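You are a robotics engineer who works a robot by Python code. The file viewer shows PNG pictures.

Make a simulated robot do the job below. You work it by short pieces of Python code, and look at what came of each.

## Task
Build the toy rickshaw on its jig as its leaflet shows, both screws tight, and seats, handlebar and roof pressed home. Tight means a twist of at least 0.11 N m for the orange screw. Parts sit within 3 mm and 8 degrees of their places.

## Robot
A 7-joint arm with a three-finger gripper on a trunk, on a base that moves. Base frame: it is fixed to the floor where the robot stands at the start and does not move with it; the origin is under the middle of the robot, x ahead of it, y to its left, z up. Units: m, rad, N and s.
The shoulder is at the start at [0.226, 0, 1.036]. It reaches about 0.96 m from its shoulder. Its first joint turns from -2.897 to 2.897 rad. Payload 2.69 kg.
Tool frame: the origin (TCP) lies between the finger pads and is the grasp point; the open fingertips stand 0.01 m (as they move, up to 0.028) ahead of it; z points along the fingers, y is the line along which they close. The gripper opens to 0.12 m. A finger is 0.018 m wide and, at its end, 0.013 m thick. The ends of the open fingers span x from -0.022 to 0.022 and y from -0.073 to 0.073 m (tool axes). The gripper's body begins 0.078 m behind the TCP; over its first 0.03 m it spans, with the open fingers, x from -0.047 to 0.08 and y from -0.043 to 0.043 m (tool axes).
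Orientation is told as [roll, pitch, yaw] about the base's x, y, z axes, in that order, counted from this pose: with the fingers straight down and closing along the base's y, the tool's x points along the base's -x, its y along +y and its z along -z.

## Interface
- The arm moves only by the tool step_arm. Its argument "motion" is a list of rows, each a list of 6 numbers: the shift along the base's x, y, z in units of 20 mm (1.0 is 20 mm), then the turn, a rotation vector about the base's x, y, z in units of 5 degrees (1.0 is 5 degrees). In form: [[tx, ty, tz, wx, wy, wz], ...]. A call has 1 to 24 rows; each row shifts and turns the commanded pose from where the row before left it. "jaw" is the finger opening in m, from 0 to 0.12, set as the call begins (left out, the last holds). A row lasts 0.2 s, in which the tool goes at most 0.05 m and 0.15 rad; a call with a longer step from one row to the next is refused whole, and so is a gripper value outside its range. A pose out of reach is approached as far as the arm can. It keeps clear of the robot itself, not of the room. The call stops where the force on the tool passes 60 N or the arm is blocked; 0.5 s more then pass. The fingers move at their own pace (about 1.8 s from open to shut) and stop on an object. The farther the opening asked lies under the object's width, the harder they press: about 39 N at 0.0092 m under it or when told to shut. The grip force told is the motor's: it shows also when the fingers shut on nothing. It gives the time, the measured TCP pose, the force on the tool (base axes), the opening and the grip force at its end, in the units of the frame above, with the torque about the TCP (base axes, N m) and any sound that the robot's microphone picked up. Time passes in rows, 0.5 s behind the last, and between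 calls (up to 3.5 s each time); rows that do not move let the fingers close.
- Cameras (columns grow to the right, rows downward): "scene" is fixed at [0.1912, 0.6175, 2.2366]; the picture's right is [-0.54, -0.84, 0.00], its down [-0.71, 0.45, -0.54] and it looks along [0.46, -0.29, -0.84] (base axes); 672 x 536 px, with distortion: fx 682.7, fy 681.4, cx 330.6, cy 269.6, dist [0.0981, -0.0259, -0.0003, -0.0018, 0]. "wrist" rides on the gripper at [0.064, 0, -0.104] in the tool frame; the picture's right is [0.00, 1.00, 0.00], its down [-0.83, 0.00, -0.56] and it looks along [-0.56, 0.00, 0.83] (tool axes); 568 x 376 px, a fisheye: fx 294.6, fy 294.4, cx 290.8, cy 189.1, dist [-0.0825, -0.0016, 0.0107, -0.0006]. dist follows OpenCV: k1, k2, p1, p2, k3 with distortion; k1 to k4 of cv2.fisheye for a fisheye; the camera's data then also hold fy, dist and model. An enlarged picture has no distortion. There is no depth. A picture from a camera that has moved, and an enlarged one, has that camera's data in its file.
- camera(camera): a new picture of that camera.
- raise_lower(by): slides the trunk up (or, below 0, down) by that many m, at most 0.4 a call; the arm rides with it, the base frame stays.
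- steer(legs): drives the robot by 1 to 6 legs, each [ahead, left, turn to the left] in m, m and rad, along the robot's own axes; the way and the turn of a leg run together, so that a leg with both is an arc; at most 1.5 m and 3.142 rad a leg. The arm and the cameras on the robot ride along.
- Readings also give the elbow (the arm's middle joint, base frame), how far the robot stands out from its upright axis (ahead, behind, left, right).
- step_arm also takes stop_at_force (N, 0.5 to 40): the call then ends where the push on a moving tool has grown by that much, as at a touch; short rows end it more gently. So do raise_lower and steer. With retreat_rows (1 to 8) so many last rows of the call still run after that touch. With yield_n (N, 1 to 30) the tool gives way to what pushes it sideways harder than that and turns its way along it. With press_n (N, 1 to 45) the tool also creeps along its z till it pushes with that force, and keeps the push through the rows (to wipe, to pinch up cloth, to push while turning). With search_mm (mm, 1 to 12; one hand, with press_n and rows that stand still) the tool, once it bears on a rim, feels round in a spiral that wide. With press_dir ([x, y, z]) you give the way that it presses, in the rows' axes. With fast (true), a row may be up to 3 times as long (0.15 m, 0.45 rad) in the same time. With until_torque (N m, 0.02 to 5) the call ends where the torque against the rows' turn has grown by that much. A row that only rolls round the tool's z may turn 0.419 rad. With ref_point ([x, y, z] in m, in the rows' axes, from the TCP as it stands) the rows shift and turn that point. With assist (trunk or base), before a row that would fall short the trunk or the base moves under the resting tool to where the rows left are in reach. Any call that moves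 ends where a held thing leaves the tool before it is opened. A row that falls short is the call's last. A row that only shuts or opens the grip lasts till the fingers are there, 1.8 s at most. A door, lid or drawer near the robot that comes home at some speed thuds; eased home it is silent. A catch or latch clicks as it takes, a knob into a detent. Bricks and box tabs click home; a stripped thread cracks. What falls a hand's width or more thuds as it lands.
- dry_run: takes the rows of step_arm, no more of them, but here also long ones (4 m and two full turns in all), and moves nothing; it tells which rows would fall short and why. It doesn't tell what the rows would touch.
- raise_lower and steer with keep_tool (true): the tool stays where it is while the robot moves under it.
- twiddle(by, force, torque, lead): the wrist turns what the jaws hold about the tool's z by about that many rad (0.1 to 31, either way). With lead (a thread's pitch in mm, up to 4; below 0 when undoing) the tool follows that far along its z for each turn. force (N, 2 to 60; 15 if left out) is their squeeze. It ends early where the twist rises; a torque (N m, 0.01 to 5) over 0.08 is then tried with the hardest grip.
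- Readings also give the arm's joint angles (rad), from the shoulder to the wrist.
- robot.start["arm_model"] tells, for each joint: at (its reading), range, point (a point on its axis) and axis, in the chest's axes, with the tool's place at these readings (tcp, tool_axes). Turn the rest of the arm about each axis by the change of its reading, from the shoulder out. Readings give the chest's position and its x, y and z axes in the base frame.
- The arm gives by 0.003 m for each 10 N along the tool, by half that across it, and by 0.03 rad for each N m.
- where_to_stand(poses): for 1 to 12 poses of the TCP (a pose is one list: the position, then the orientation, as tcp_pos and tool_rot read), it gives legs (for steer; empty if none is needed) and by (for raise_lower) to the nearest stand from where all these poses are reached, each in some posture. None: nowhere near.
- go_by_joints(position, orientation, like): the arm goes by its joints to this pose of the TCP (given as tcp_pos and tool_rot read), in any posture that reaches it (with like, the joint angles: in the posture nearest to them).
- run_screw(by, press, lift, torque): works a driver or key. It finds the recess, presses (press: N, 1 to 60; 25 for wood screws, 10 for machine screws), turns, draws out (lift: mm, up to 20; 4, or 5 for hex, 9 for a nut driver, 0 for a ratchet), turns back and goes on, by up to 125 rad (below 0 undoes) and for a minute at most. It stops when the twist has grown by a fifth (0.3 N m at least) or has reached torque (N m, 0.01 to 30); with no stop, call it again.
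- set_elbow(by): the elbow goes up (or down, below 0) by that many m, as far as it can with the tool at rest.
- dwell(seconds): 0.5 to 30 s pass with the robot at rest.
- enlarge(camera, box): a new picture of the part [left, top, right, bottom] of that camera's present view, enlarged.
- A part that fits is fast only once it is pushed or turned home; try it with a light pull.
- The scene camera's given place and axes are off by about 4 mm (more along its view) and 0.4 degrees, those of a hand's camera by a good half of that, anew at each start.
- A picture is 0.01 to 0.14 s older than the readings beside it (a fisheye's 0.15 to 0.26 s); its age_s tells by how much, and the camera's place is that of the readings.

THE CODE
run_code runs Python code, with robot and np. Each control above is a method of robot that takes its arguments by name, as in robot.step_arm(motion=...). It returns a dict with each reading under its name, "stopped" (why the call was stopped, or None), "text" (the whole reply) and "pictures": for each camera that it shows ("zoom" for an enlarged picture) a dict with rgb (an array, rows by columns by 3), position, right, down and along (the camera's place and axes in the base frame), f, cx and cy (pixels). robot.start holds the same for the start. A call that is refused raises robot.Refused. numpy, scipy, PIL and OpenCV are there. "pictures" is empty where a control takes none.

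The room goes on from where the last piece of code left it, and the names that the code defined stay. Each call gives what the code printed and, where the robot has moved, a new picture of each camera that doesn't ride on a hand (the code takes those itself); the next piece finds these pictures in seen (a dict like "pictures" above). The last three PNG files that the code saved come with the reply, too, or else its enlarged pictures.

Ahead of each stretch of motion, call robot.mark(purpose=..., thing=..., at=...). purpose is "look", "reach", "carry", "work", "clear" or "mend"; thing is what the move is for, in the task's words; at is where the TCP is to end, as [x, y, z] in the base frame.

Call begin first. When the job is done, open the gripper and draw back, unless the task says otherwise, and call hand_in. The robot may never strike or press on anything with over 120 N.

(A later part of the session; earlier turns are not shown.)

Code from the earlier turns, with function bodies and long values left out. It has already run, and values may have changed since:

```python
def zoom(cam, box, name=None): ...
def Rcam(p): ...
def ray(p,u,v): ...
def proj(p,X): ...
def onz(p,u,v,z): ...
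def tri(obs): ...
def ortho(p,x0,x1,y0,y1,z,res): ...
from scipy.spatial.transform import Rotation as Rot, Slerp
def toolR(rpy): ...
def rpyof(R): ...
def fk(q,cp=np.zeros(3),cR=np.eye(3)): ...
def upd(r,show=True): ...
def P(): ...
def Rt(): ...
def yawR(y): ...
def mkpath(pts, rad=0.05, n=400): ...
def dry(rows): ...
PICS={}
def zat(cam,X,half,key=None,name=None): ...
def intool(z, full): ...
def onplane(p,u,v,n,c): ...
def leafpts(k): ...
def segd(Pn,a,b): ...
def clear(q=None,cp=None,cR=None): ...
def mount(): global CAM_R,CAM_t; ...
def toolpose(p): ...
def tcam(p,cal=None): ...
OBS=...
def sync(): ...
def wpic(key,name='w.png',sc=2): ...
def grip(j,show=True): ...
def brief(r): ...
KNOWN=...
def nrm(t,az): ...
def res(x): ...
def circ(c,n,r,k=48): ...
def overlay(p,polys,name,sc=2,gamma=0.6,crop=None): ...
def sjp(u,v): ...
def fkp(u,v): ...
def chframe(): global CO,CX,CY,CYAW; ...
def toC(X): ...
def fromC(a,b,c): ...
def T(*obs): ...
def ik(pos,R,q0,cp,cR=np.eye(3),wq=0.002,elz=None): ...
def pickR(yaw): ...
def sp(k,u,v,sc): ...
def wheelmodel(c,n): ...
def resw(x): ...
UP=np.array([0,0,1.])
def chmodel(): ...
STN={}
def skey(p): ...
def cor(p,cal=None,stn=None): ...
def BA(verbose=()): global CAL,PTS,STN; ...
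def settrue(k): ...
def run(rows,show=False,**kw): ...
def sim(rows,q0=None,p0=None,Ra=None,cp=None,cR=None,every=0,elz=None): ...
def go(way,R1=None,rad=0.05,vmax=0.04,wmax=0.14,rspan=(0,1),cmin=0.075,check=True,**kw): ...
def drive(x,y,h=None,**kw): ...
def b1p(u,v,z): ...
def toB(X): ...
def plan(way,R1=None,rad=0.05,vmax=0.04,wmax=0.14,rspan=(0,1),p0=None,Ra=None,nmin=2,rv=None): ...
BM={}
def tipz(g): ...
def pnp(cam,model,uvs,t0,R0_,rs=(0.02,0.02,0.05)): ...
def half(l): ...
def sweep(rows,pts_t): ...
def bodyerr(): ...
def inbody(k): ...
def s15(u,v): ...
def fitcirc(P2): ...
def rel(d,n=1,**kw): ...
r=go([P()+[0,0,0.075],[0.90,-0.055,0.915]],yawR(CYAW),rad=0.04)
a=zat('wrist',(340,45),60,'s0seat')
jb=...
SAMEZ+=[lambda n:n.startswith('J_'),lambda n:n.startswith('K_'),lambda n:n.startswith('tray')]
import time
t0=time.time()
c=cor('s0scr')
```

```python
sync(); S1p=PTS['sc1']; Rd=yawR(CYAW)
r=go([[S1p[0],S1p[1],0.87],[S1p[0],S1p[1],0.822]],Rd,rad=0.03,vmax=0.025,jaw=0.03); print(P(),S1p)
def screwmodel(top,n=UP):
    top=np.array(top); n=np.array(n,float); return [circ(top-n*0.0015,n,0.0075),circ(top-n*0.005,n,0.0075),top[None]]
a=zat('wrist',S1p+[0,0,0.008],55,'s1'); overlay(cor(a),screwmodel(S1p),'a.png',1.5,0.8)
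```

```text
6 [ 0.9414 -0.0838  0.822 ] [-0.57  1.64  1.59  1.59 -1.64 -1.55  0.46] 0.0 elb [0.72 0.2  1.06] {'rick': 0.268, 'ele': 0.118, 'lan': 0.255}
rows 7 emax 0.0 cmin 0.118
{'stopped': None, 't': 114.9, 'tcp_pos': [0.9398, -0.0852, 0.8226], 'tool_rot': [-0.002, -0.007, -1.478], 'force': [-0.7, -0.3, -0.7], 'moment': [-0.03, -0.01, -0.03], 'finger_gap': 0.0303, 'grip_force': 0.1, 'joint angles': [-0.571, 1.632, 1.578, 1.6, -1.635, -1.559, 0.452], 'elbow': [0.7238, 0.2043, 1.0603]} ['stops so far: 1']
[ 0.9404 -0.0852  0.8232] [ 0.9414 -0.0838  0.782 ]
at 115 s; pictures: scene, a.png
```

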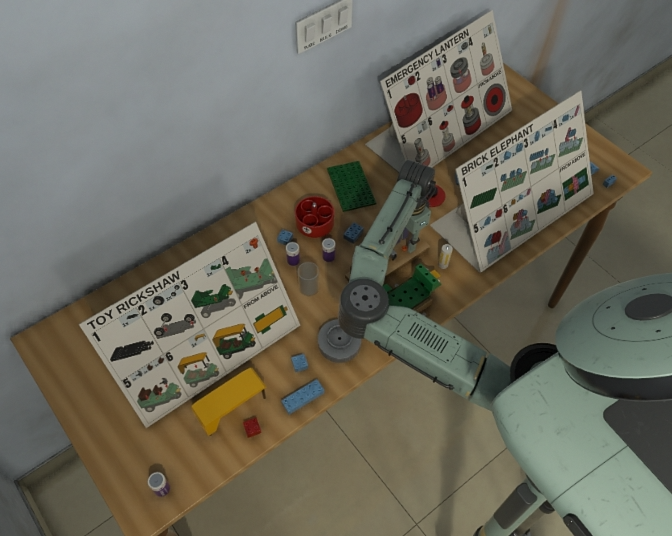

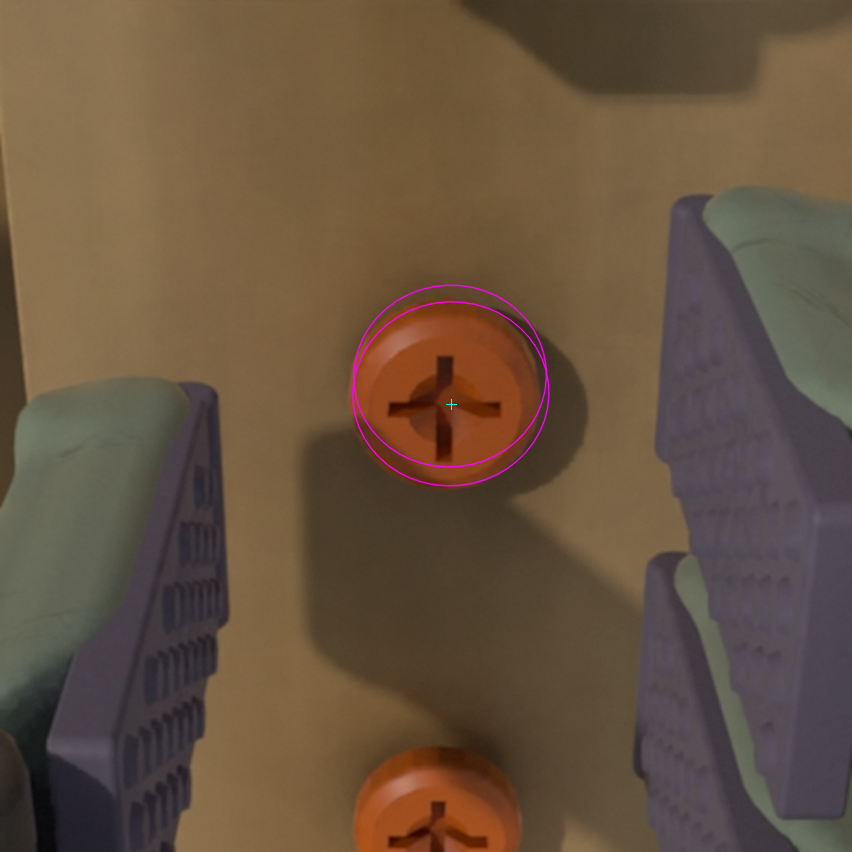

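```python
c=cor('s1'); Sx=onz(c,*s15(444.5,409),S1p[2]); print(Sx-S1p, Rt().T@(Sx-P()))
r=go([[Sx[0],Sx[1],0.8047]],Rd,vmax=0.008,stop_at_force=3); print(P())
a=zat('wrist',(296,152),45,'s2'); overlay(tcam(a),screwmodel([0,0,0.0227],-UP),'a.png',1.5,0.8)
```

```text
[-0.0004 -0.0005  0.    ] [0.0011 0.0008 0.0412]
3 [ 0.941  -0.0843  0.8047] [-0.57  1.61  1.6   1.6  -1.61 -1.54  0.46] 0.0 elb [0.72 0.21 1.05] {'rick': 0.262, 'ele': 0.117, 'lan': 0.251}
rows 4 emax 0.0 cmin 0.117
{'stopped': "stopped in row 4: the force on the tool changed by as much as was asked; the commanded pose now lies on the row's line, as far along as the tool got", 't': 117.4, 'tcp_pos': [0.9405, -0.084, 0.8057], 'tool_rot': [-0.003, 0.006, -1.481], 'force': [0.2, -0.4, 0.5], 'moment': [0.0, 0.0, -0.02], 'finger_gap': 0.0303, 'grip_force': 0.0, 'joint angles': [-0.564, 1.614, 1.606, 1.595, -1.613, -1.541, 0.452], 'elbow': [0.724, 0.2044, 1.051]} ['stops so far: 1', "stopped in row 4: the force on the tool changed by as much as was asked; the commanded pose now lies on the row's line, as far along as the tool got"]
[ 0.9415 -0.0826  0.8061]
at 117 s; pictures: scene, a.png
```

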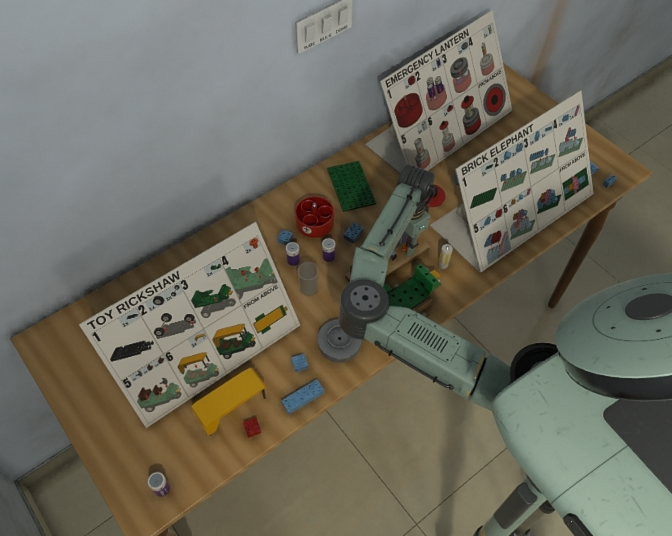

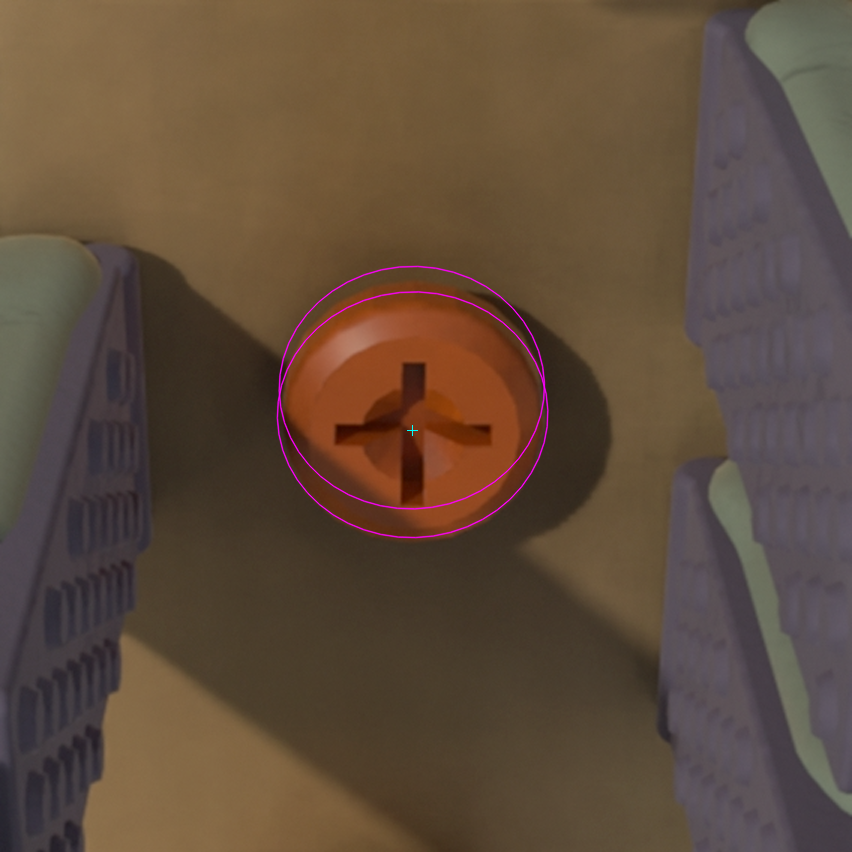

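```python
r=grip(0.008,False); brief(r); sync()
a=zat('wrist',(296,152),45,'s3'); overlay(tcam(a),screwmodel([0,0,0.0237],-UP),'a.png',1.5,0.8)
assert r['finger_gap']>0.011 and r['grip_force']>5
Hr=PTS['J_h2']
robot.mark(purpose='carry',thing='first screw',at=[round(Hr[0],4),round(Hr[1],4),0.836])
r=go([P()+[0,0,0.025]],None,vmax=0.01,stop_at_force=6)
a=zat('wrist',(296,152),45,'s4'); overlay(tcam(a),screwmodel([0,0,0.0237],-UP),'b.png',1.5,0.8)
a=zat('scene',P()-[0,0,0.03],40,'s4s'); overlay(cor(a),[],'c.png',1.5,0.8)
```

```text
{'stopped': None, 't': 118.1, 'tcp_pos': [0.9419, -0.0847, 0.8066], 'tool_rot': [-0.003, 0.006, -1.481], 'force': [-0.3, -0.5, 1.0], 'moment': [0.0, -0.02, 0.01], 'finger_gap': 0.0137, 'grip_force': 17.0, 'joint angles': [-0.562, 1.614, 1.606, 1.59, -1.614, -1.541, 0.452], 'elbow': [0.7268, 0.2008, 1.0531]} ['mean force: [-0.13, 0.08, 0.17]', 'stops so far: 1']
3 [ 0.9412 -0.0841  0.8315] [-0.56  1.65  1.57  1.59 -1.65 -1.58  0.46] 0.0 elb [0.73 0.2  1.06] {'rick': 0.27, 'ele': 0.116, 'lan': 0.257}
rows 4 emax 0.0 cmin 0.116
{'stopped': None, 't': 119.6, 'tcp_pos': [0.9408, -0.0844, 0.8324], 'tool_rot': [-0.003, 0.006, -1.481], 'force': [0.7, -0.3, 0.7], 'moment': [-0.01, -0.03, -0.03], 'finger_gap': 0.0137, 'grip_force': 17.0, 'joint angles': [-0.565, 1.641, 1.566, 1.59, -1.641, -1.581, 0.454], 'elbow': [0.7271, 0.2032, 1.0636]} ['stops so far: 1']
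at 120 s; pictures: scene, a.png, b.png, c.png
```

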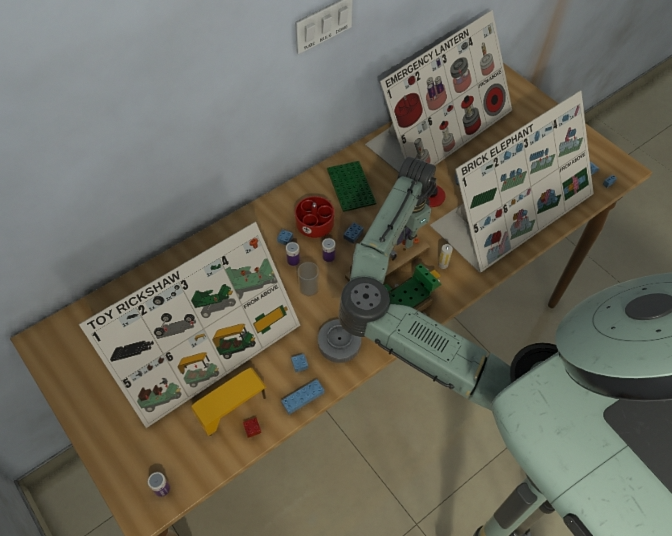

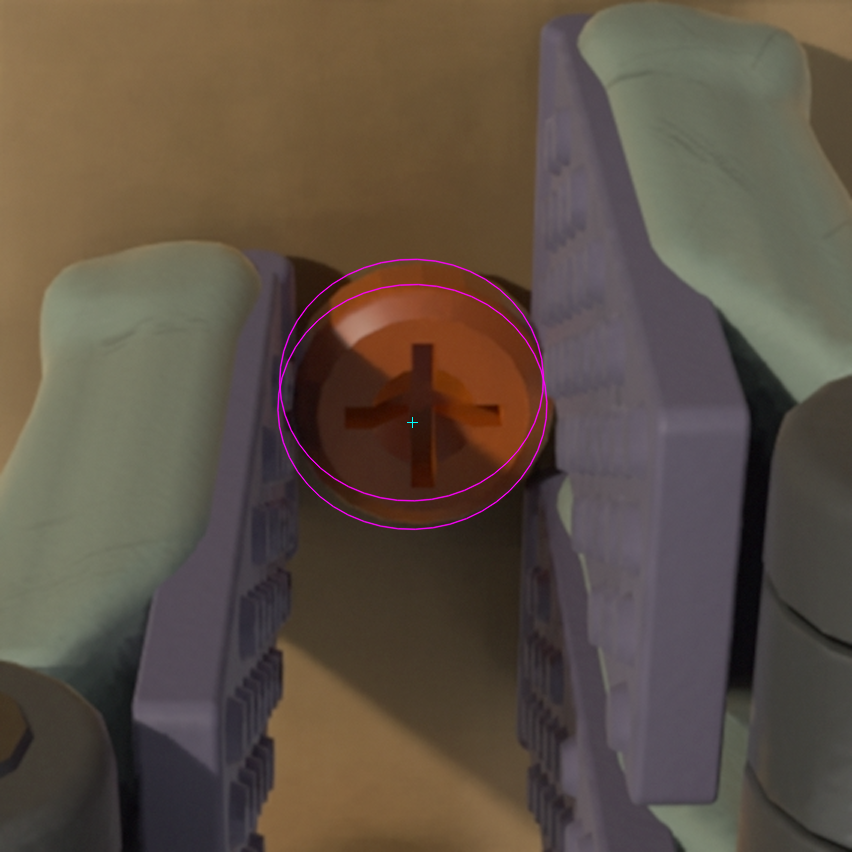

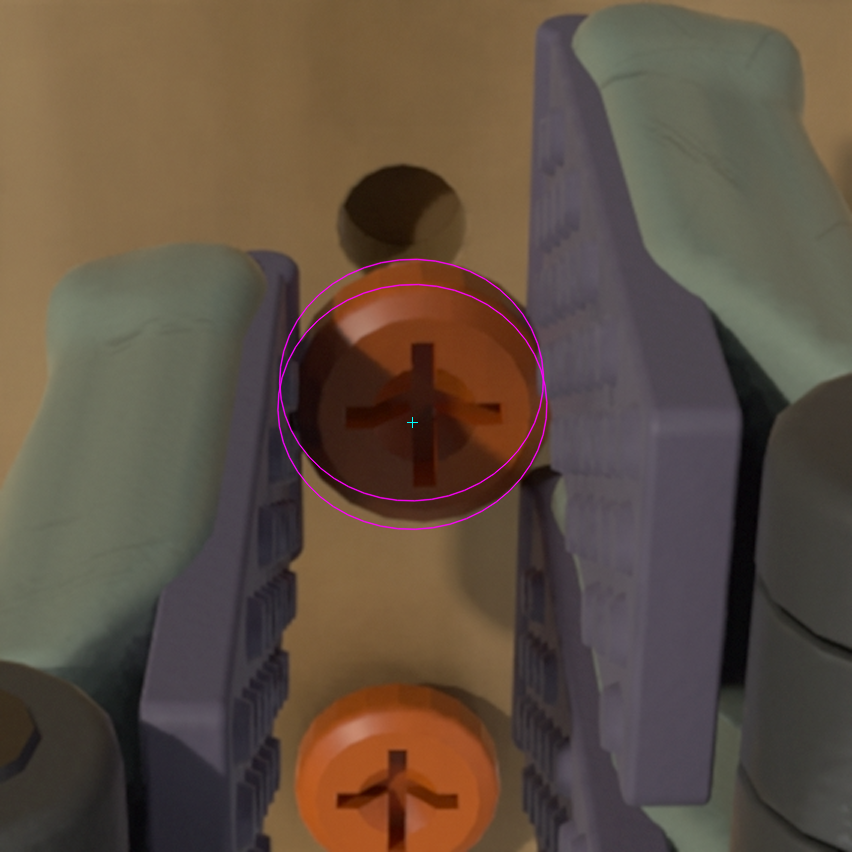

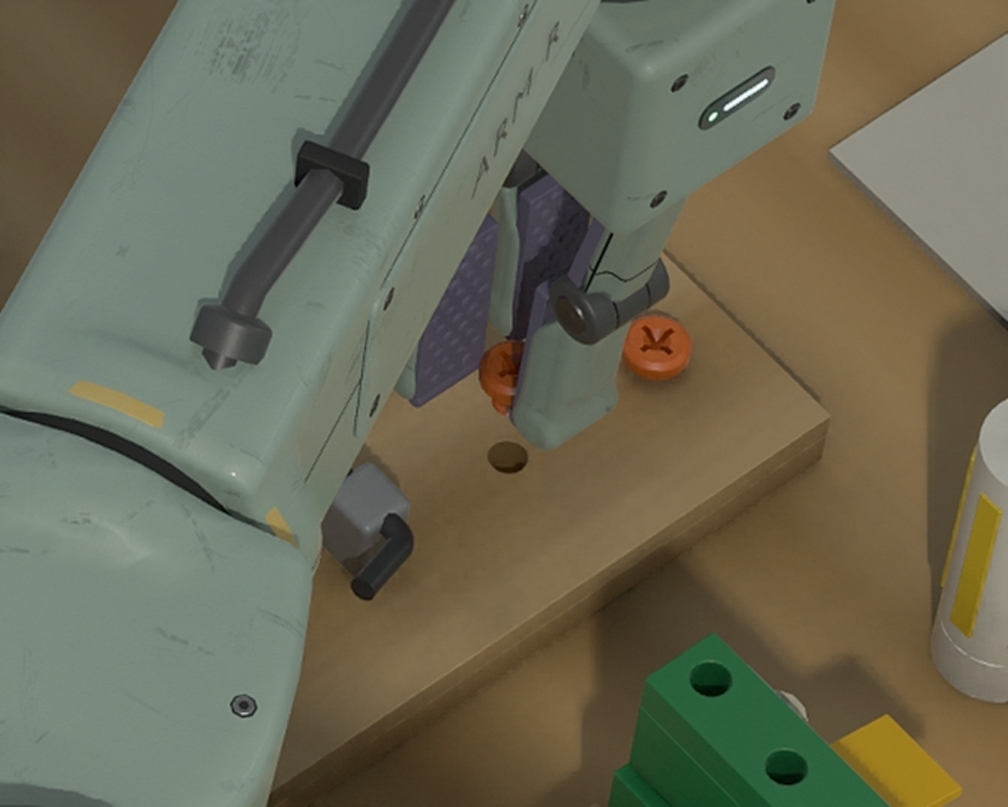

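```python
sct=onplane(tcam('s4'),*s15(424,414),[1,0,0],0.0); print('screw top in tool',sct)
c=cor('s4s'); top=P()+Rt()@sct
for L in(0,0.012,0.016,0.02): print(L,(proj(c,top-UP*L)[0]+.5)*1.5)
print('tray hole',T(sp('s4s',507,457,1.5),sp('s4',402,225,1.5)))
r=go([[P()[0]-0.01,P()[1]+0.01,0.91],[Hr[0],Hr[1],0.91],[Hr[0],Hr[1],0.853]],Rd,rad=0.05,vmax=0.03); print(P())
a=zat('wrist',(296,150),70,'s5'); overlay(cor(a),[circ(PTS[n],UP,0.004) for n in('J_h1','J_h2','J_s1','J_s2')],'a.png',2,0.6)
```

```text
screw top in tool [0.     0.0007 0.0247]
0 [519.5095 371.1731]
0.012 [514.1631 404.9845]
0.016 [512.3946 416.1688]
0.02 [510.6328 427.3105]
tray hole (array([ 0.9402, -0.083 ,  0.7769]), array([0.4, 0.4]))
11 [0.8114 0.0252 0.853 ] [-1.03  1.65  1.47  2.13 -1.69 -1.61  0.38] 0.0 elb [0.62 0.33 1.07] {'rick': 0.265, 'ele': 0.237, 'lan': 0.427}
rows 12 emax 0.0 cmin 0.118
{'stopped': None, 't': 122.4, 'tcp_pos': [0.8112, 0.0245, 0.8515], 'tool_rot': [0.002, -0.004, -1.487], 'force': [0.9, -0.7, -0.2], 'moment': [0.01, 0.0, 0.0], 'finger_gap': 0.0137, 'grip_force': 15.9, 'joint angles': [-1.028, 1.653, 1.48, 2.124, -1.688, -1.6, 0.386], 'elbow': [0.6187, 0.3328, 1.0705]} ['stops so far: 1']
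[0.8122 0.0253 0.8516]
at 122 s; pictures: scene, a.png
```

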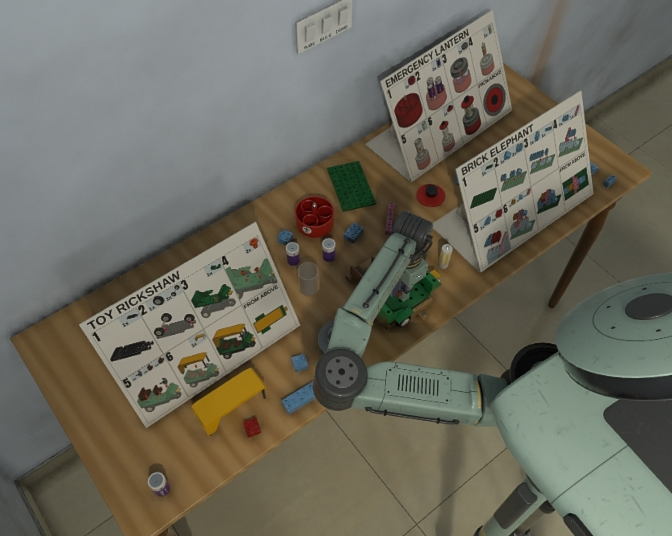

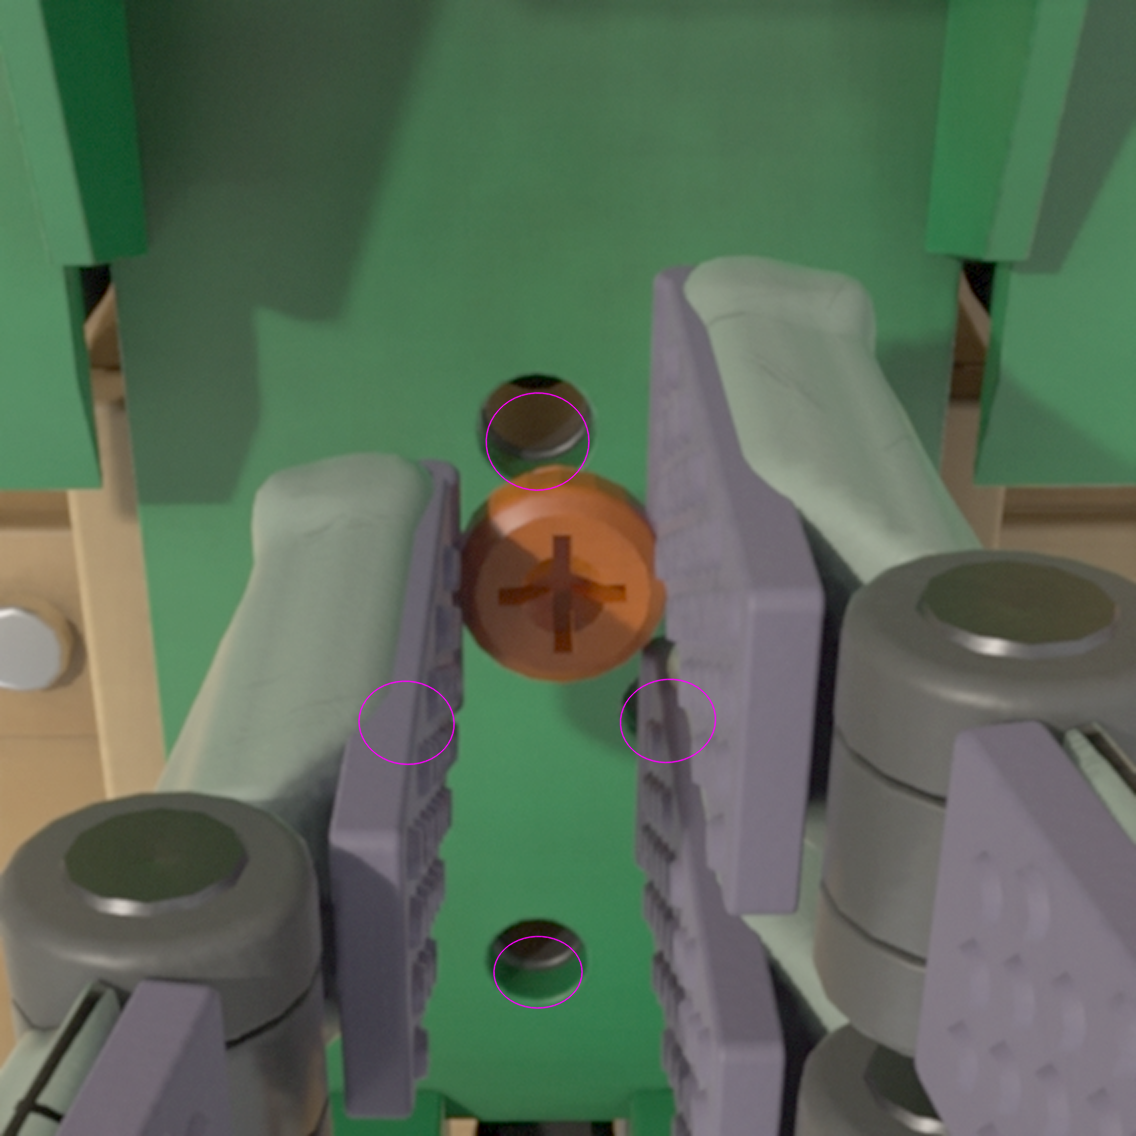

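```python
c=cor('s5'); ZF=PTS['J_h2'][2]
h2=onz(c,*half((535,428.5)),ZF); h1=onz(c,*half((537,962)),ZF); print(h2-PTS['J_h2'],h1-PTS['J_h1'],np.linalg.norm(h1-h2))
tip=P()+Rt()@(sct+[0,0,0.014]); d=h2-tip; print('move',d)
r=go([P()+[d[0],d[1],-0.006],P()+[d[0],d[1],-0.022]],None,vmax=0.004,rad=0.002,stop_at_force=4); print(P(), 'head top above floor',P()[2]-sct[2]-ZF)
a=zat('wrist',(296,150),70,'s6'); overlay(cor(a),[circ(PTS[n],UP,0.0044) for n in('J_h1','J_h2')],'a.png',2,0.6)
```

```text
[-0.0003  0.0011  0.    ] [-0.0001  0.0011 -0.    ] 0.05083900508021519
move [-0.0018  0.001  -0.0128]
7 [0.8104 0.0263 0.8296] [-1.03  1.63  1.52  2.14 -1.64 -1.58  0.38] 0.0 elb [0.62 0.33 1.06] {'rick': 0.258, 'ele': 0.238, 'lan': 0.424}
rows 8 emax 0.0 cmin 0.237
{'stopped': None, 't': 124.3, 'tcp_pos': [0.811, 0.0249, 0.8316], 'tool_rot': [0.001, -0.007, -1.489], 'force': [-1.4, -1.9, 0.8], 'moment': [-0.06, -0.04, -0.03], 'finger_gap': 0.0133, 'grip_force': 16.7, 'joint angles': [-1.033, 1.621, 1.518, 2.135, -1.644, -1.581, 0.386], 'elbow': [0.6141, 0.3339, 1.0555]} ['stops so far: 1']
[0.8119 0.0251 0.8303] head top above floor 0.005469488842016257
at 124 s; pictures: scene, a.png
```

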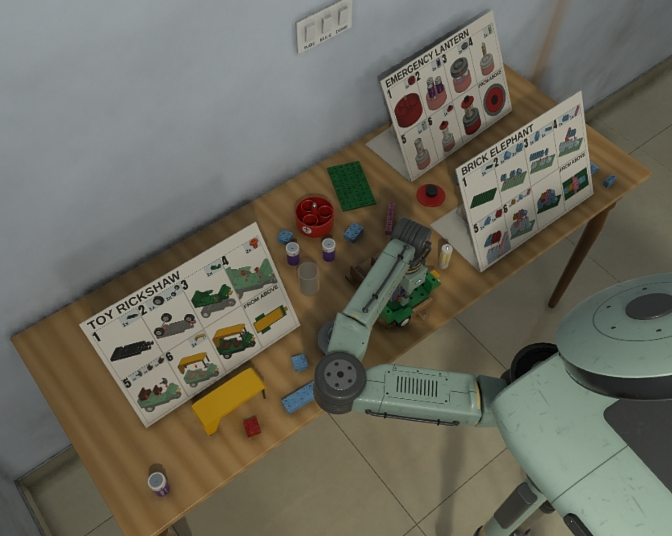

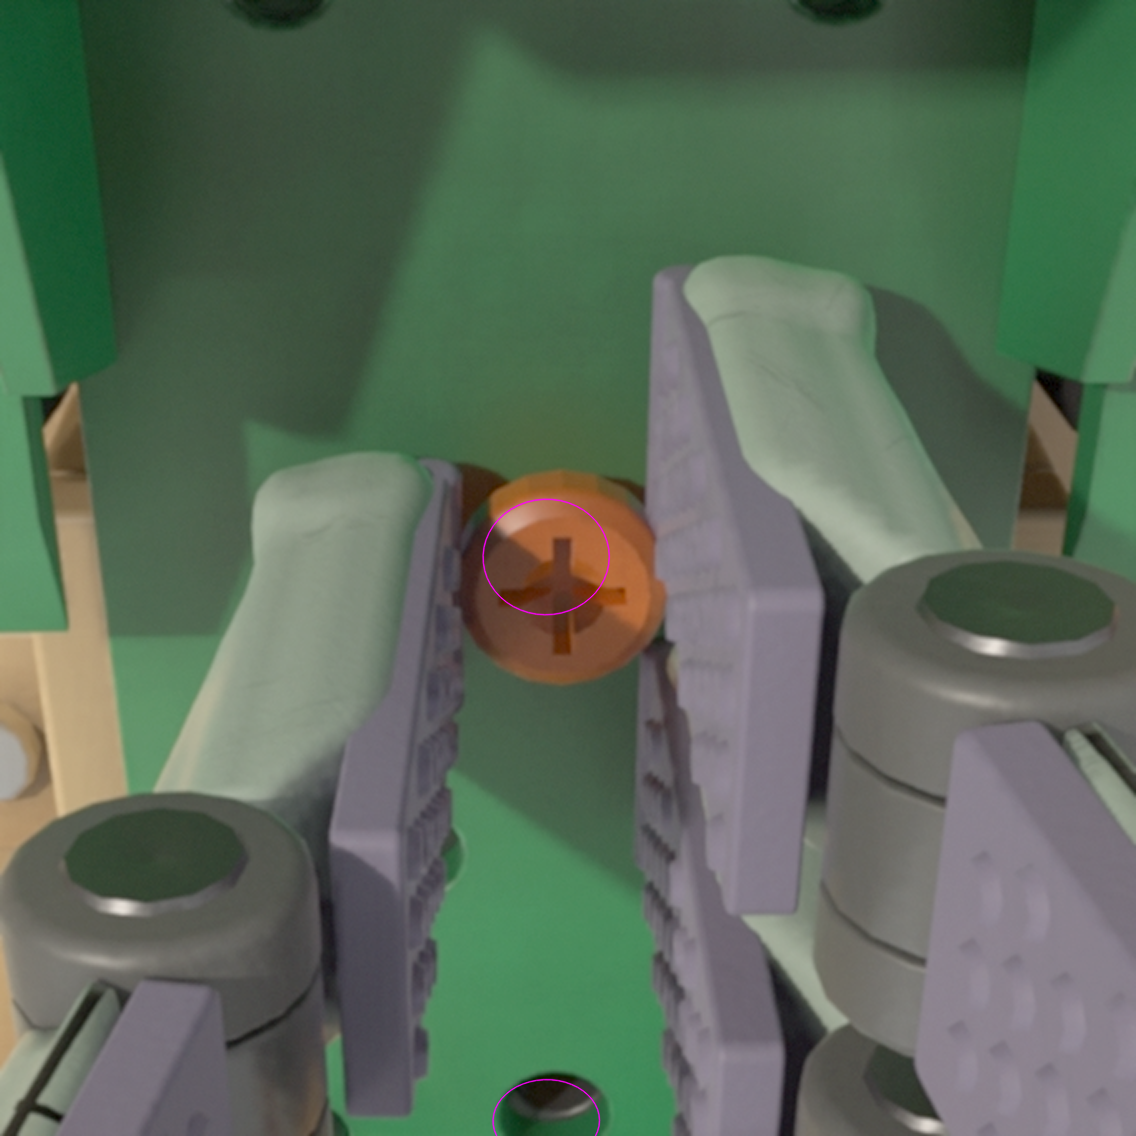

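```python
a=zat('wrist',(295,150),140,'s6w')
JN=['B_h1','B_r1','B_r2','D_R','D_M','D_L']
RJ=np.stack([CX,CY,UP],1); JO=(PTS['J_h1']+PTS['J_h2'])/2
def JW(n): return JO+RJ@(np.array(BM[n] if isinstance(n,str) else n,float)/1000)
overlay(cor(a),[JW(n)[None] for n in JN],'a.png',2,0.6)
```

```text
at 124 s; pictures: a.png
```

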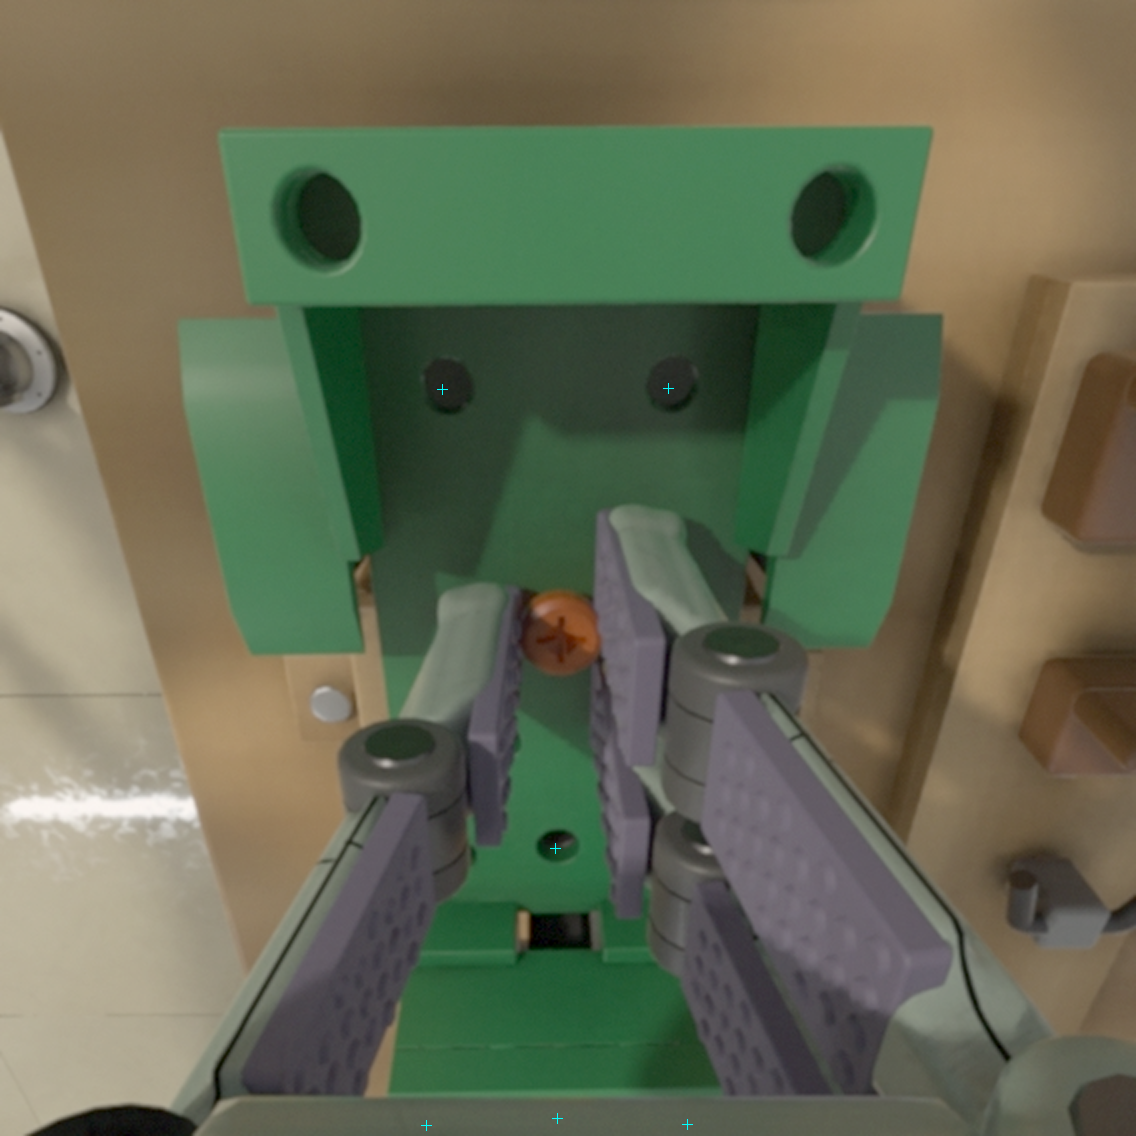

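```python
def bpnp(k,d,sc=2):
    t0=Rt().T@(JO-P()); R0_=Rt().T@RJ
    return pnp(tcam(k),np.array([BM[n] for n in d])/1000,(np.array(list(d.values()),float)+.5)/sc-.5,t0,R0_,rs=(0.01,0.01,0.02))
tb,Rb=bpnp('s6w',{'B_h1':(557.5,845.5),'B_r2':(446,384.5),'B_r1':(673,383),'E_R':(318,220),'E_L':(835,215.5)})
print('rear hole in tool',tb+Rb@BM['B_h2']/1000,'screw top',onplane(tcam('s6'),*half((562,597)),[1,0,0],0.0))
```

```text
pnp t [-0.0247  0.0004  0.0306] rot [0.0164 0.0072 0.0006] rms px 0.43505093619897334
rear hole in tool [0.0008 0.0003 0.0303] screw top [0.     0.0006 0.0242]
at 124 s; pictures: none, as the robot has not moved
```

```python
robot.mark(purpose='work',thing='first screw',at=P().round(4).tolist())
def roll(a,n): return [[0,0,0,0,0,-a/n/np.radians(5)]]*n
r=upd(robot.step_arm(motion=roll(2.4,20),press_n=3,until_torque=0.11)); sync()
a=zat('wrist',(295,150),140,'s7w'); overlay(cor(a),[JW(n)[None] for n in BM],'a.png',2,0.6)
```

```text
t: 128.9
tcp_pos: [0.8117, 0.0265, 0.8307]
tool_rot: [0.001, -0.004, 2.402]
force: [1.1, 0.3, 2.7]
moment: [-0.01, -0.01, 0.01]
finger_gap: 0.0124
grip_force: 16.1
joint angles: [-1.019, 1.515, 1.463, 2.131, -1.583, -1.696, 2.773]
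elbow: [0.6206, 0.3299, 1.0243]
joints allow a turn about the tool's z of: [0.175, -5.76]
trunk travel left (down, up): [-0.615, -0.002]
robot x, y, heading: [0.1809, 0.0401, -0.003]
stands out: [0.707, 0.306, 0.355, 0.306]
chest position: [0.3033, 0.0421, 1.0368]
chest axes: [[1.0, 0.001, 0.0001], [-0.001, 1.0, -0.0001], [-0.0001, 0.0001, 1.0]]
stops so far: 1
at 129 s; pictures: scene, a.png
```

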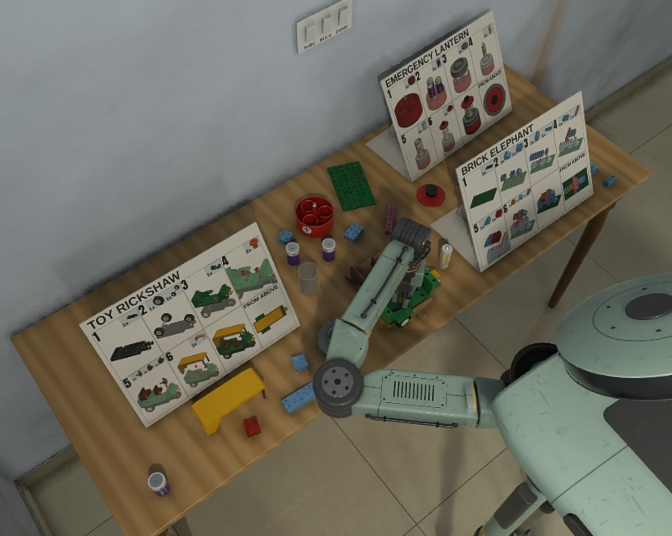

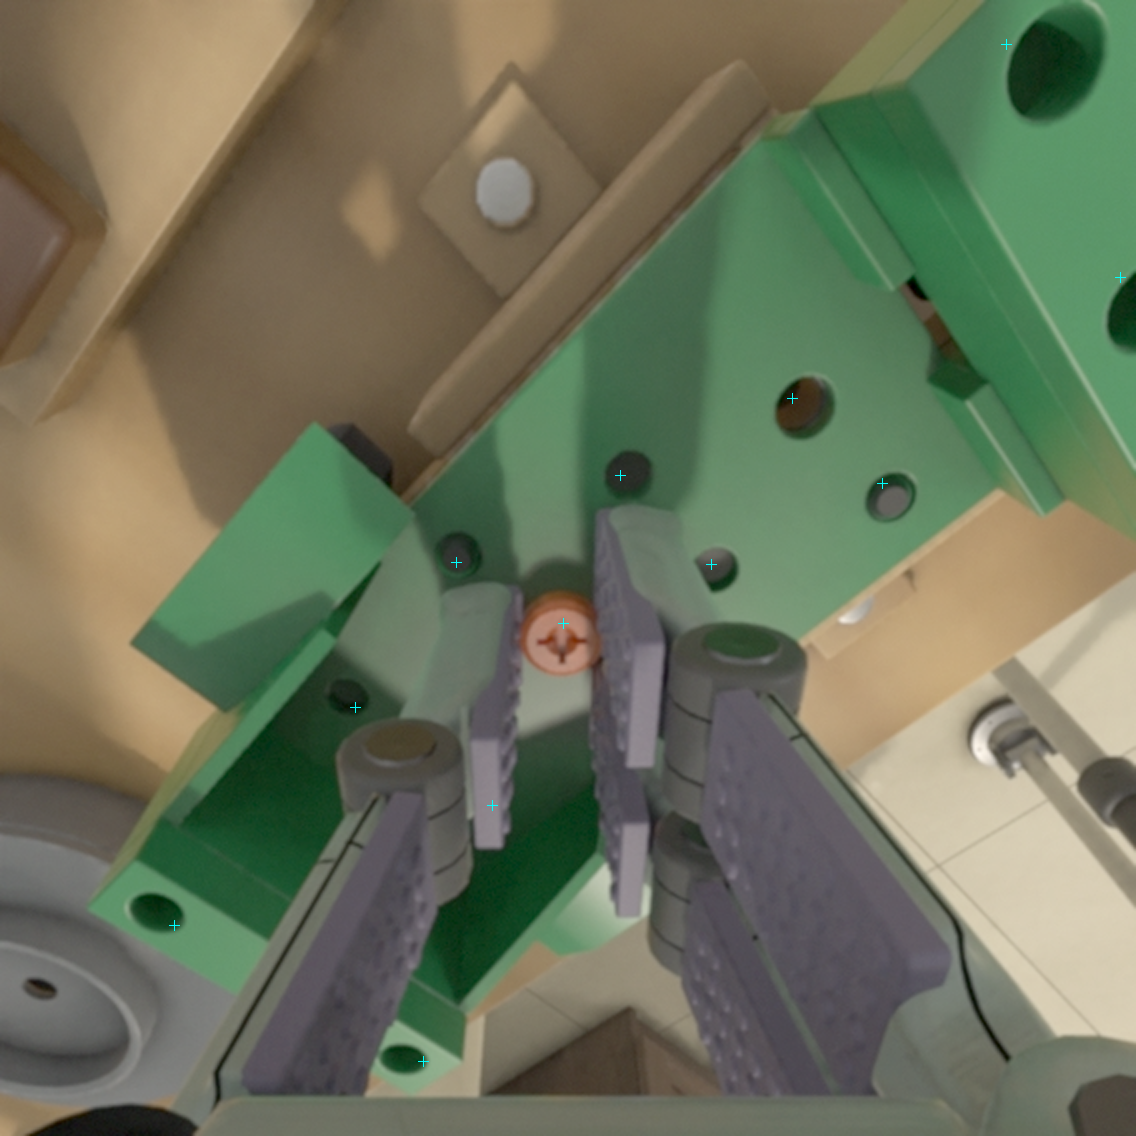

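```python
def bpnp(k,d,sc=2,rs=(0.01,0.01,0.02)):
    t0=Rt().T@(JO-P()); R0_=Rt().T@RJ
    t,R=pnp(tcam(k),np.array([BM[n] for n in d])/1000,(np.array(list(d.values()),float)+.5)/sc-.5,t0,R0_,rs=rs)
    print('body vs map (mm, rad, chassis axes)',RJ.T@(P()+Rt()@t-JO)*1000,Rot.from_matrix(RJ.T@Rt()@R).as_rotvec()); return t,R
tb,Rb=bpnp('s7w',{'B_h1':(805,407),'B_p1':(891,497),'B_s1':(628,474),'B_s2':(715,569),'B_p2':(458,555),'B_r1':(347,696),'E_R':(403,1059),'E_L':(155,912),'D_L':(1057,63)},rs=(1,1,1))
print('rear hole in tool',tb+Rb@BM['B_h2']/1000)
print('bolt2',RJ.T@(onz(cor('s7w'),*half((503.5,191)),PTS['bolt2'][2])-PTS['bolt2']))
a=zat('scene',fromC(20,0,10),45,'s7s'); overlay(cor(a),[JW(n)[None] for n in BM],'a.png',1.5,0.7)
a=zat('wrist',(296,150),50,'s7'); overlay(cor(a),[],'b.png',1.5,0.7)
```

```text
pnp t [0.0189 0.0191 0.0293] rot [0.0007 0.0099 0.0523] rms px 0.2657045282262675
body vs map (mm, rad, chassis axes) [ 0.6486 -0.6047  1.6039] [ 0.0072 -0.007  -0.0523]
rear hole in tool [0.001  0.0009 0.0295]
bolt2 [ 0.0033 -0.0016  0.    ]
at 129 s; pictures: a.png, b.png
```

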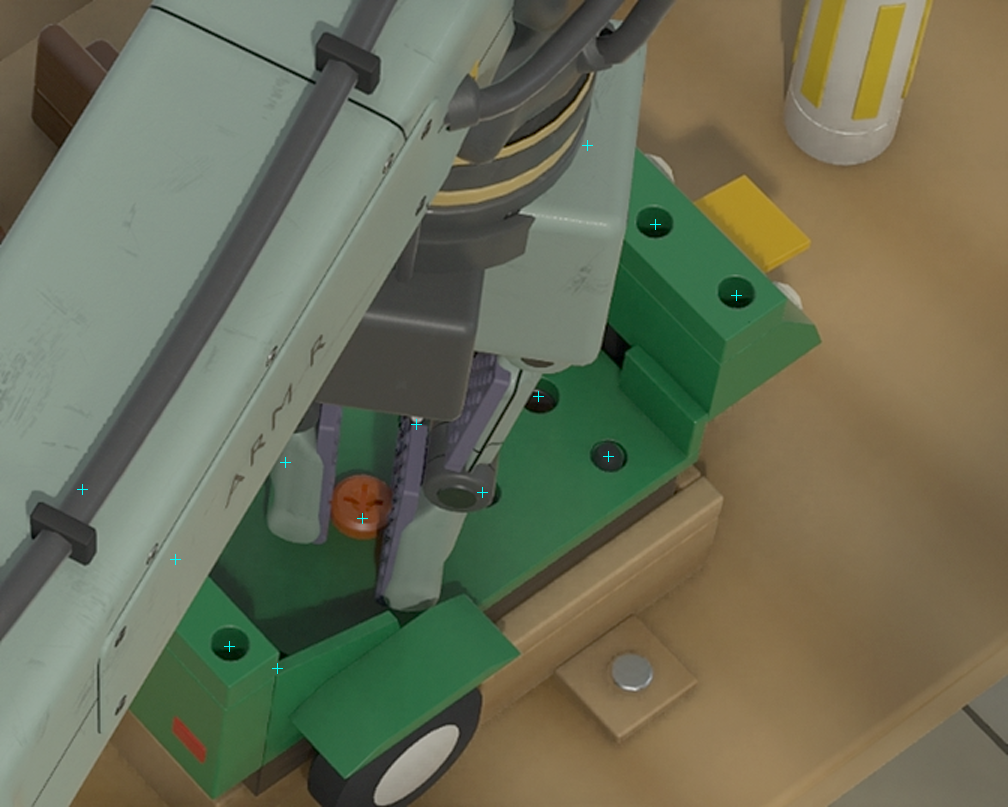

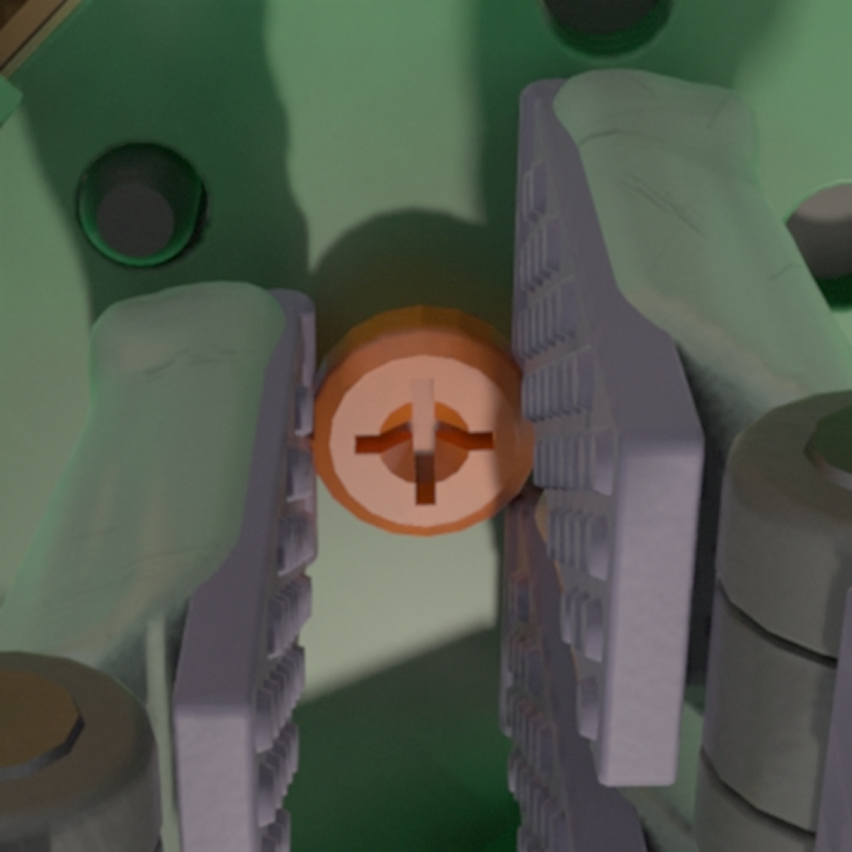

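```python
sync(); a=zat('wrist',(295,150),140,'s8w'); overlay(cor(a),[JW(n)[None] for n in BM],'a.png',2,0.6)
print('screw top',onplane(tcam('s7'),*s15(424.5,442.5),[1,0,0],0.0), T(sp('s7',424.5,442.5,1.5),sp('s7s',363,499,1.5)),ZF)
```

```text
screw top [0.     0.0007 0.0237] (array([0.8118, 0.0253, 0.8079]), array([0.1, 0.1])) 0.8001556388200024
at 129 s; pictures: a.png
```

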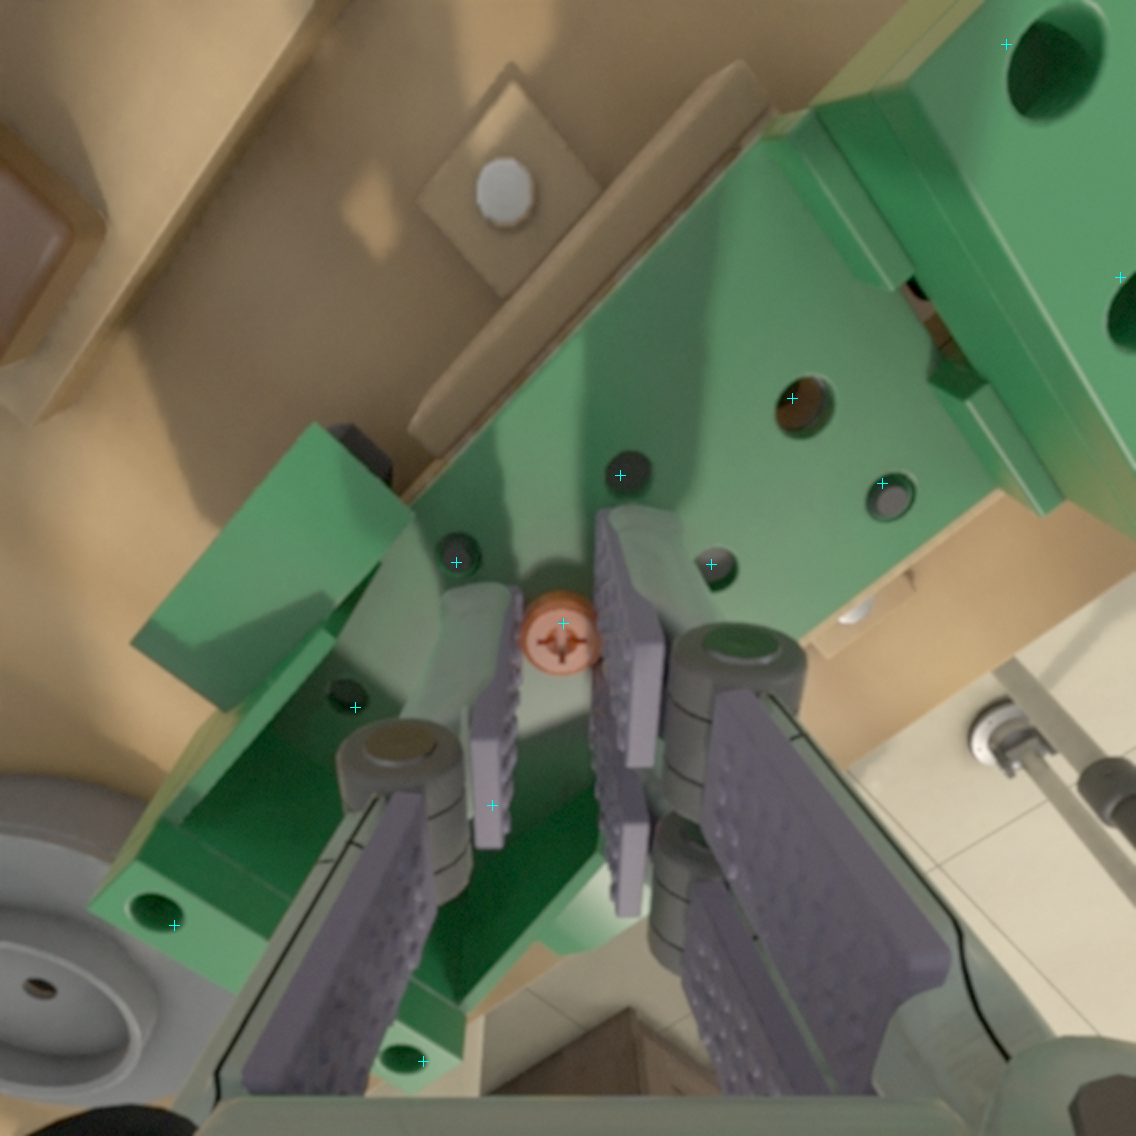

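```python
def go(way,R1=None,rad=0.05,vmax=0.04,wmax=0.145,rspan=(0,1),cmin=0.075,check=True,settle=1,rv=None,**kw):
    rows=plan(way,R1,rad,vmax,wmax,rspan,rv=rv)
    if check:
        sim(rows); assert sim.emax<0.002 and sim.cmin>=cmin,'check failed, nothing moved'
    if len(rows)%24: rows=rows+[[0]*6]*settle
    r=run(rows,**kw); brief(r); sync(); return r
KNOWN.add('stops so far')
robot.mark(purpose='clear',thing='first screw',at=(P()+[0,0,0.06]).round(4).tolist())
r=upd(robot.step_arm(motion=[[0,0,0.04,0,0,0],[0]*6],jaw=0.018),False); brief(r); sync()
assert r['finger_gap']>0.016
R2=yawR(CYAW+np.radians(22)); S2p=PTS['sc2']; off=np.array([-0.0058,0,0]); P2=S2p-R2@off
robot.mark(purpose='reach',thing='second screw',at=[round(P2[0],4),round(P2[1],4),0.806])
r=go([P()+[0,0,0.085],[P2[0],P2[1],0.905],[P2[0],P2[1],0.822]],R2,rad=0.045,vmax=0.03,rspan=(0.1,0.9)); print(P(),P2)
a=zat('wrist',S2p+[0,0,0.008],55,'u1'); overlay(cor(a),screwmodel(S2p),'a.png',1.5,0.8)
```

```text
{'stopped': None, 't': 129.7, 'tcp_pos': [0.8112, 0.0268, 0.8324], 'tool_rot': [0.001, -0.004, 2.402], 'force': [-1.0, 0.4, 0.0], 'moment': [-0.01, 0.01, 0.03], 'finger_gap': 0.018, 'grip_force': 0.2, 'joint angles': [-1.018, 1.517, 1.459, 2.129, -1.585, -1.698, 2.773], 'elbow': [0.6211, 0.3328, 1.0198]} []
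27 [ 0.9423 -0.1185  0.822 ] [-0.48  1.69  1.64  1.55 -1.69 -1.5   0.04] 0.0 elb [0.74 0.18 1.08] {'rick': 0.283, 'ele': 0.083, 'lan': 0.234}
rows 28 emax 0.0 cmin 0.083
{'stopped': None, 't': 136.1, 'tcp_pos': [0.9412, -0.1186, 0.8209], 'tool_rot': [-0.003, 0.0, -1.101], 'force': [0.2, 1.5, 0.0], 'moment': [-0.01, -0.01, 0.0], 'finger_gap': 0.018, 'grip_force': 0.1, 'joint angles': [-0.482, 1.731, 1.688, 1.555, -1.735, -1.459, 0.047], 'elbow': [0.7343, 0.1768, 1.0926]} []
[ 0.9405 -0.119   0.8215] [ 0.9423 -0.1185  0.7819]
at 136 s; pictures: scene, a.png
```

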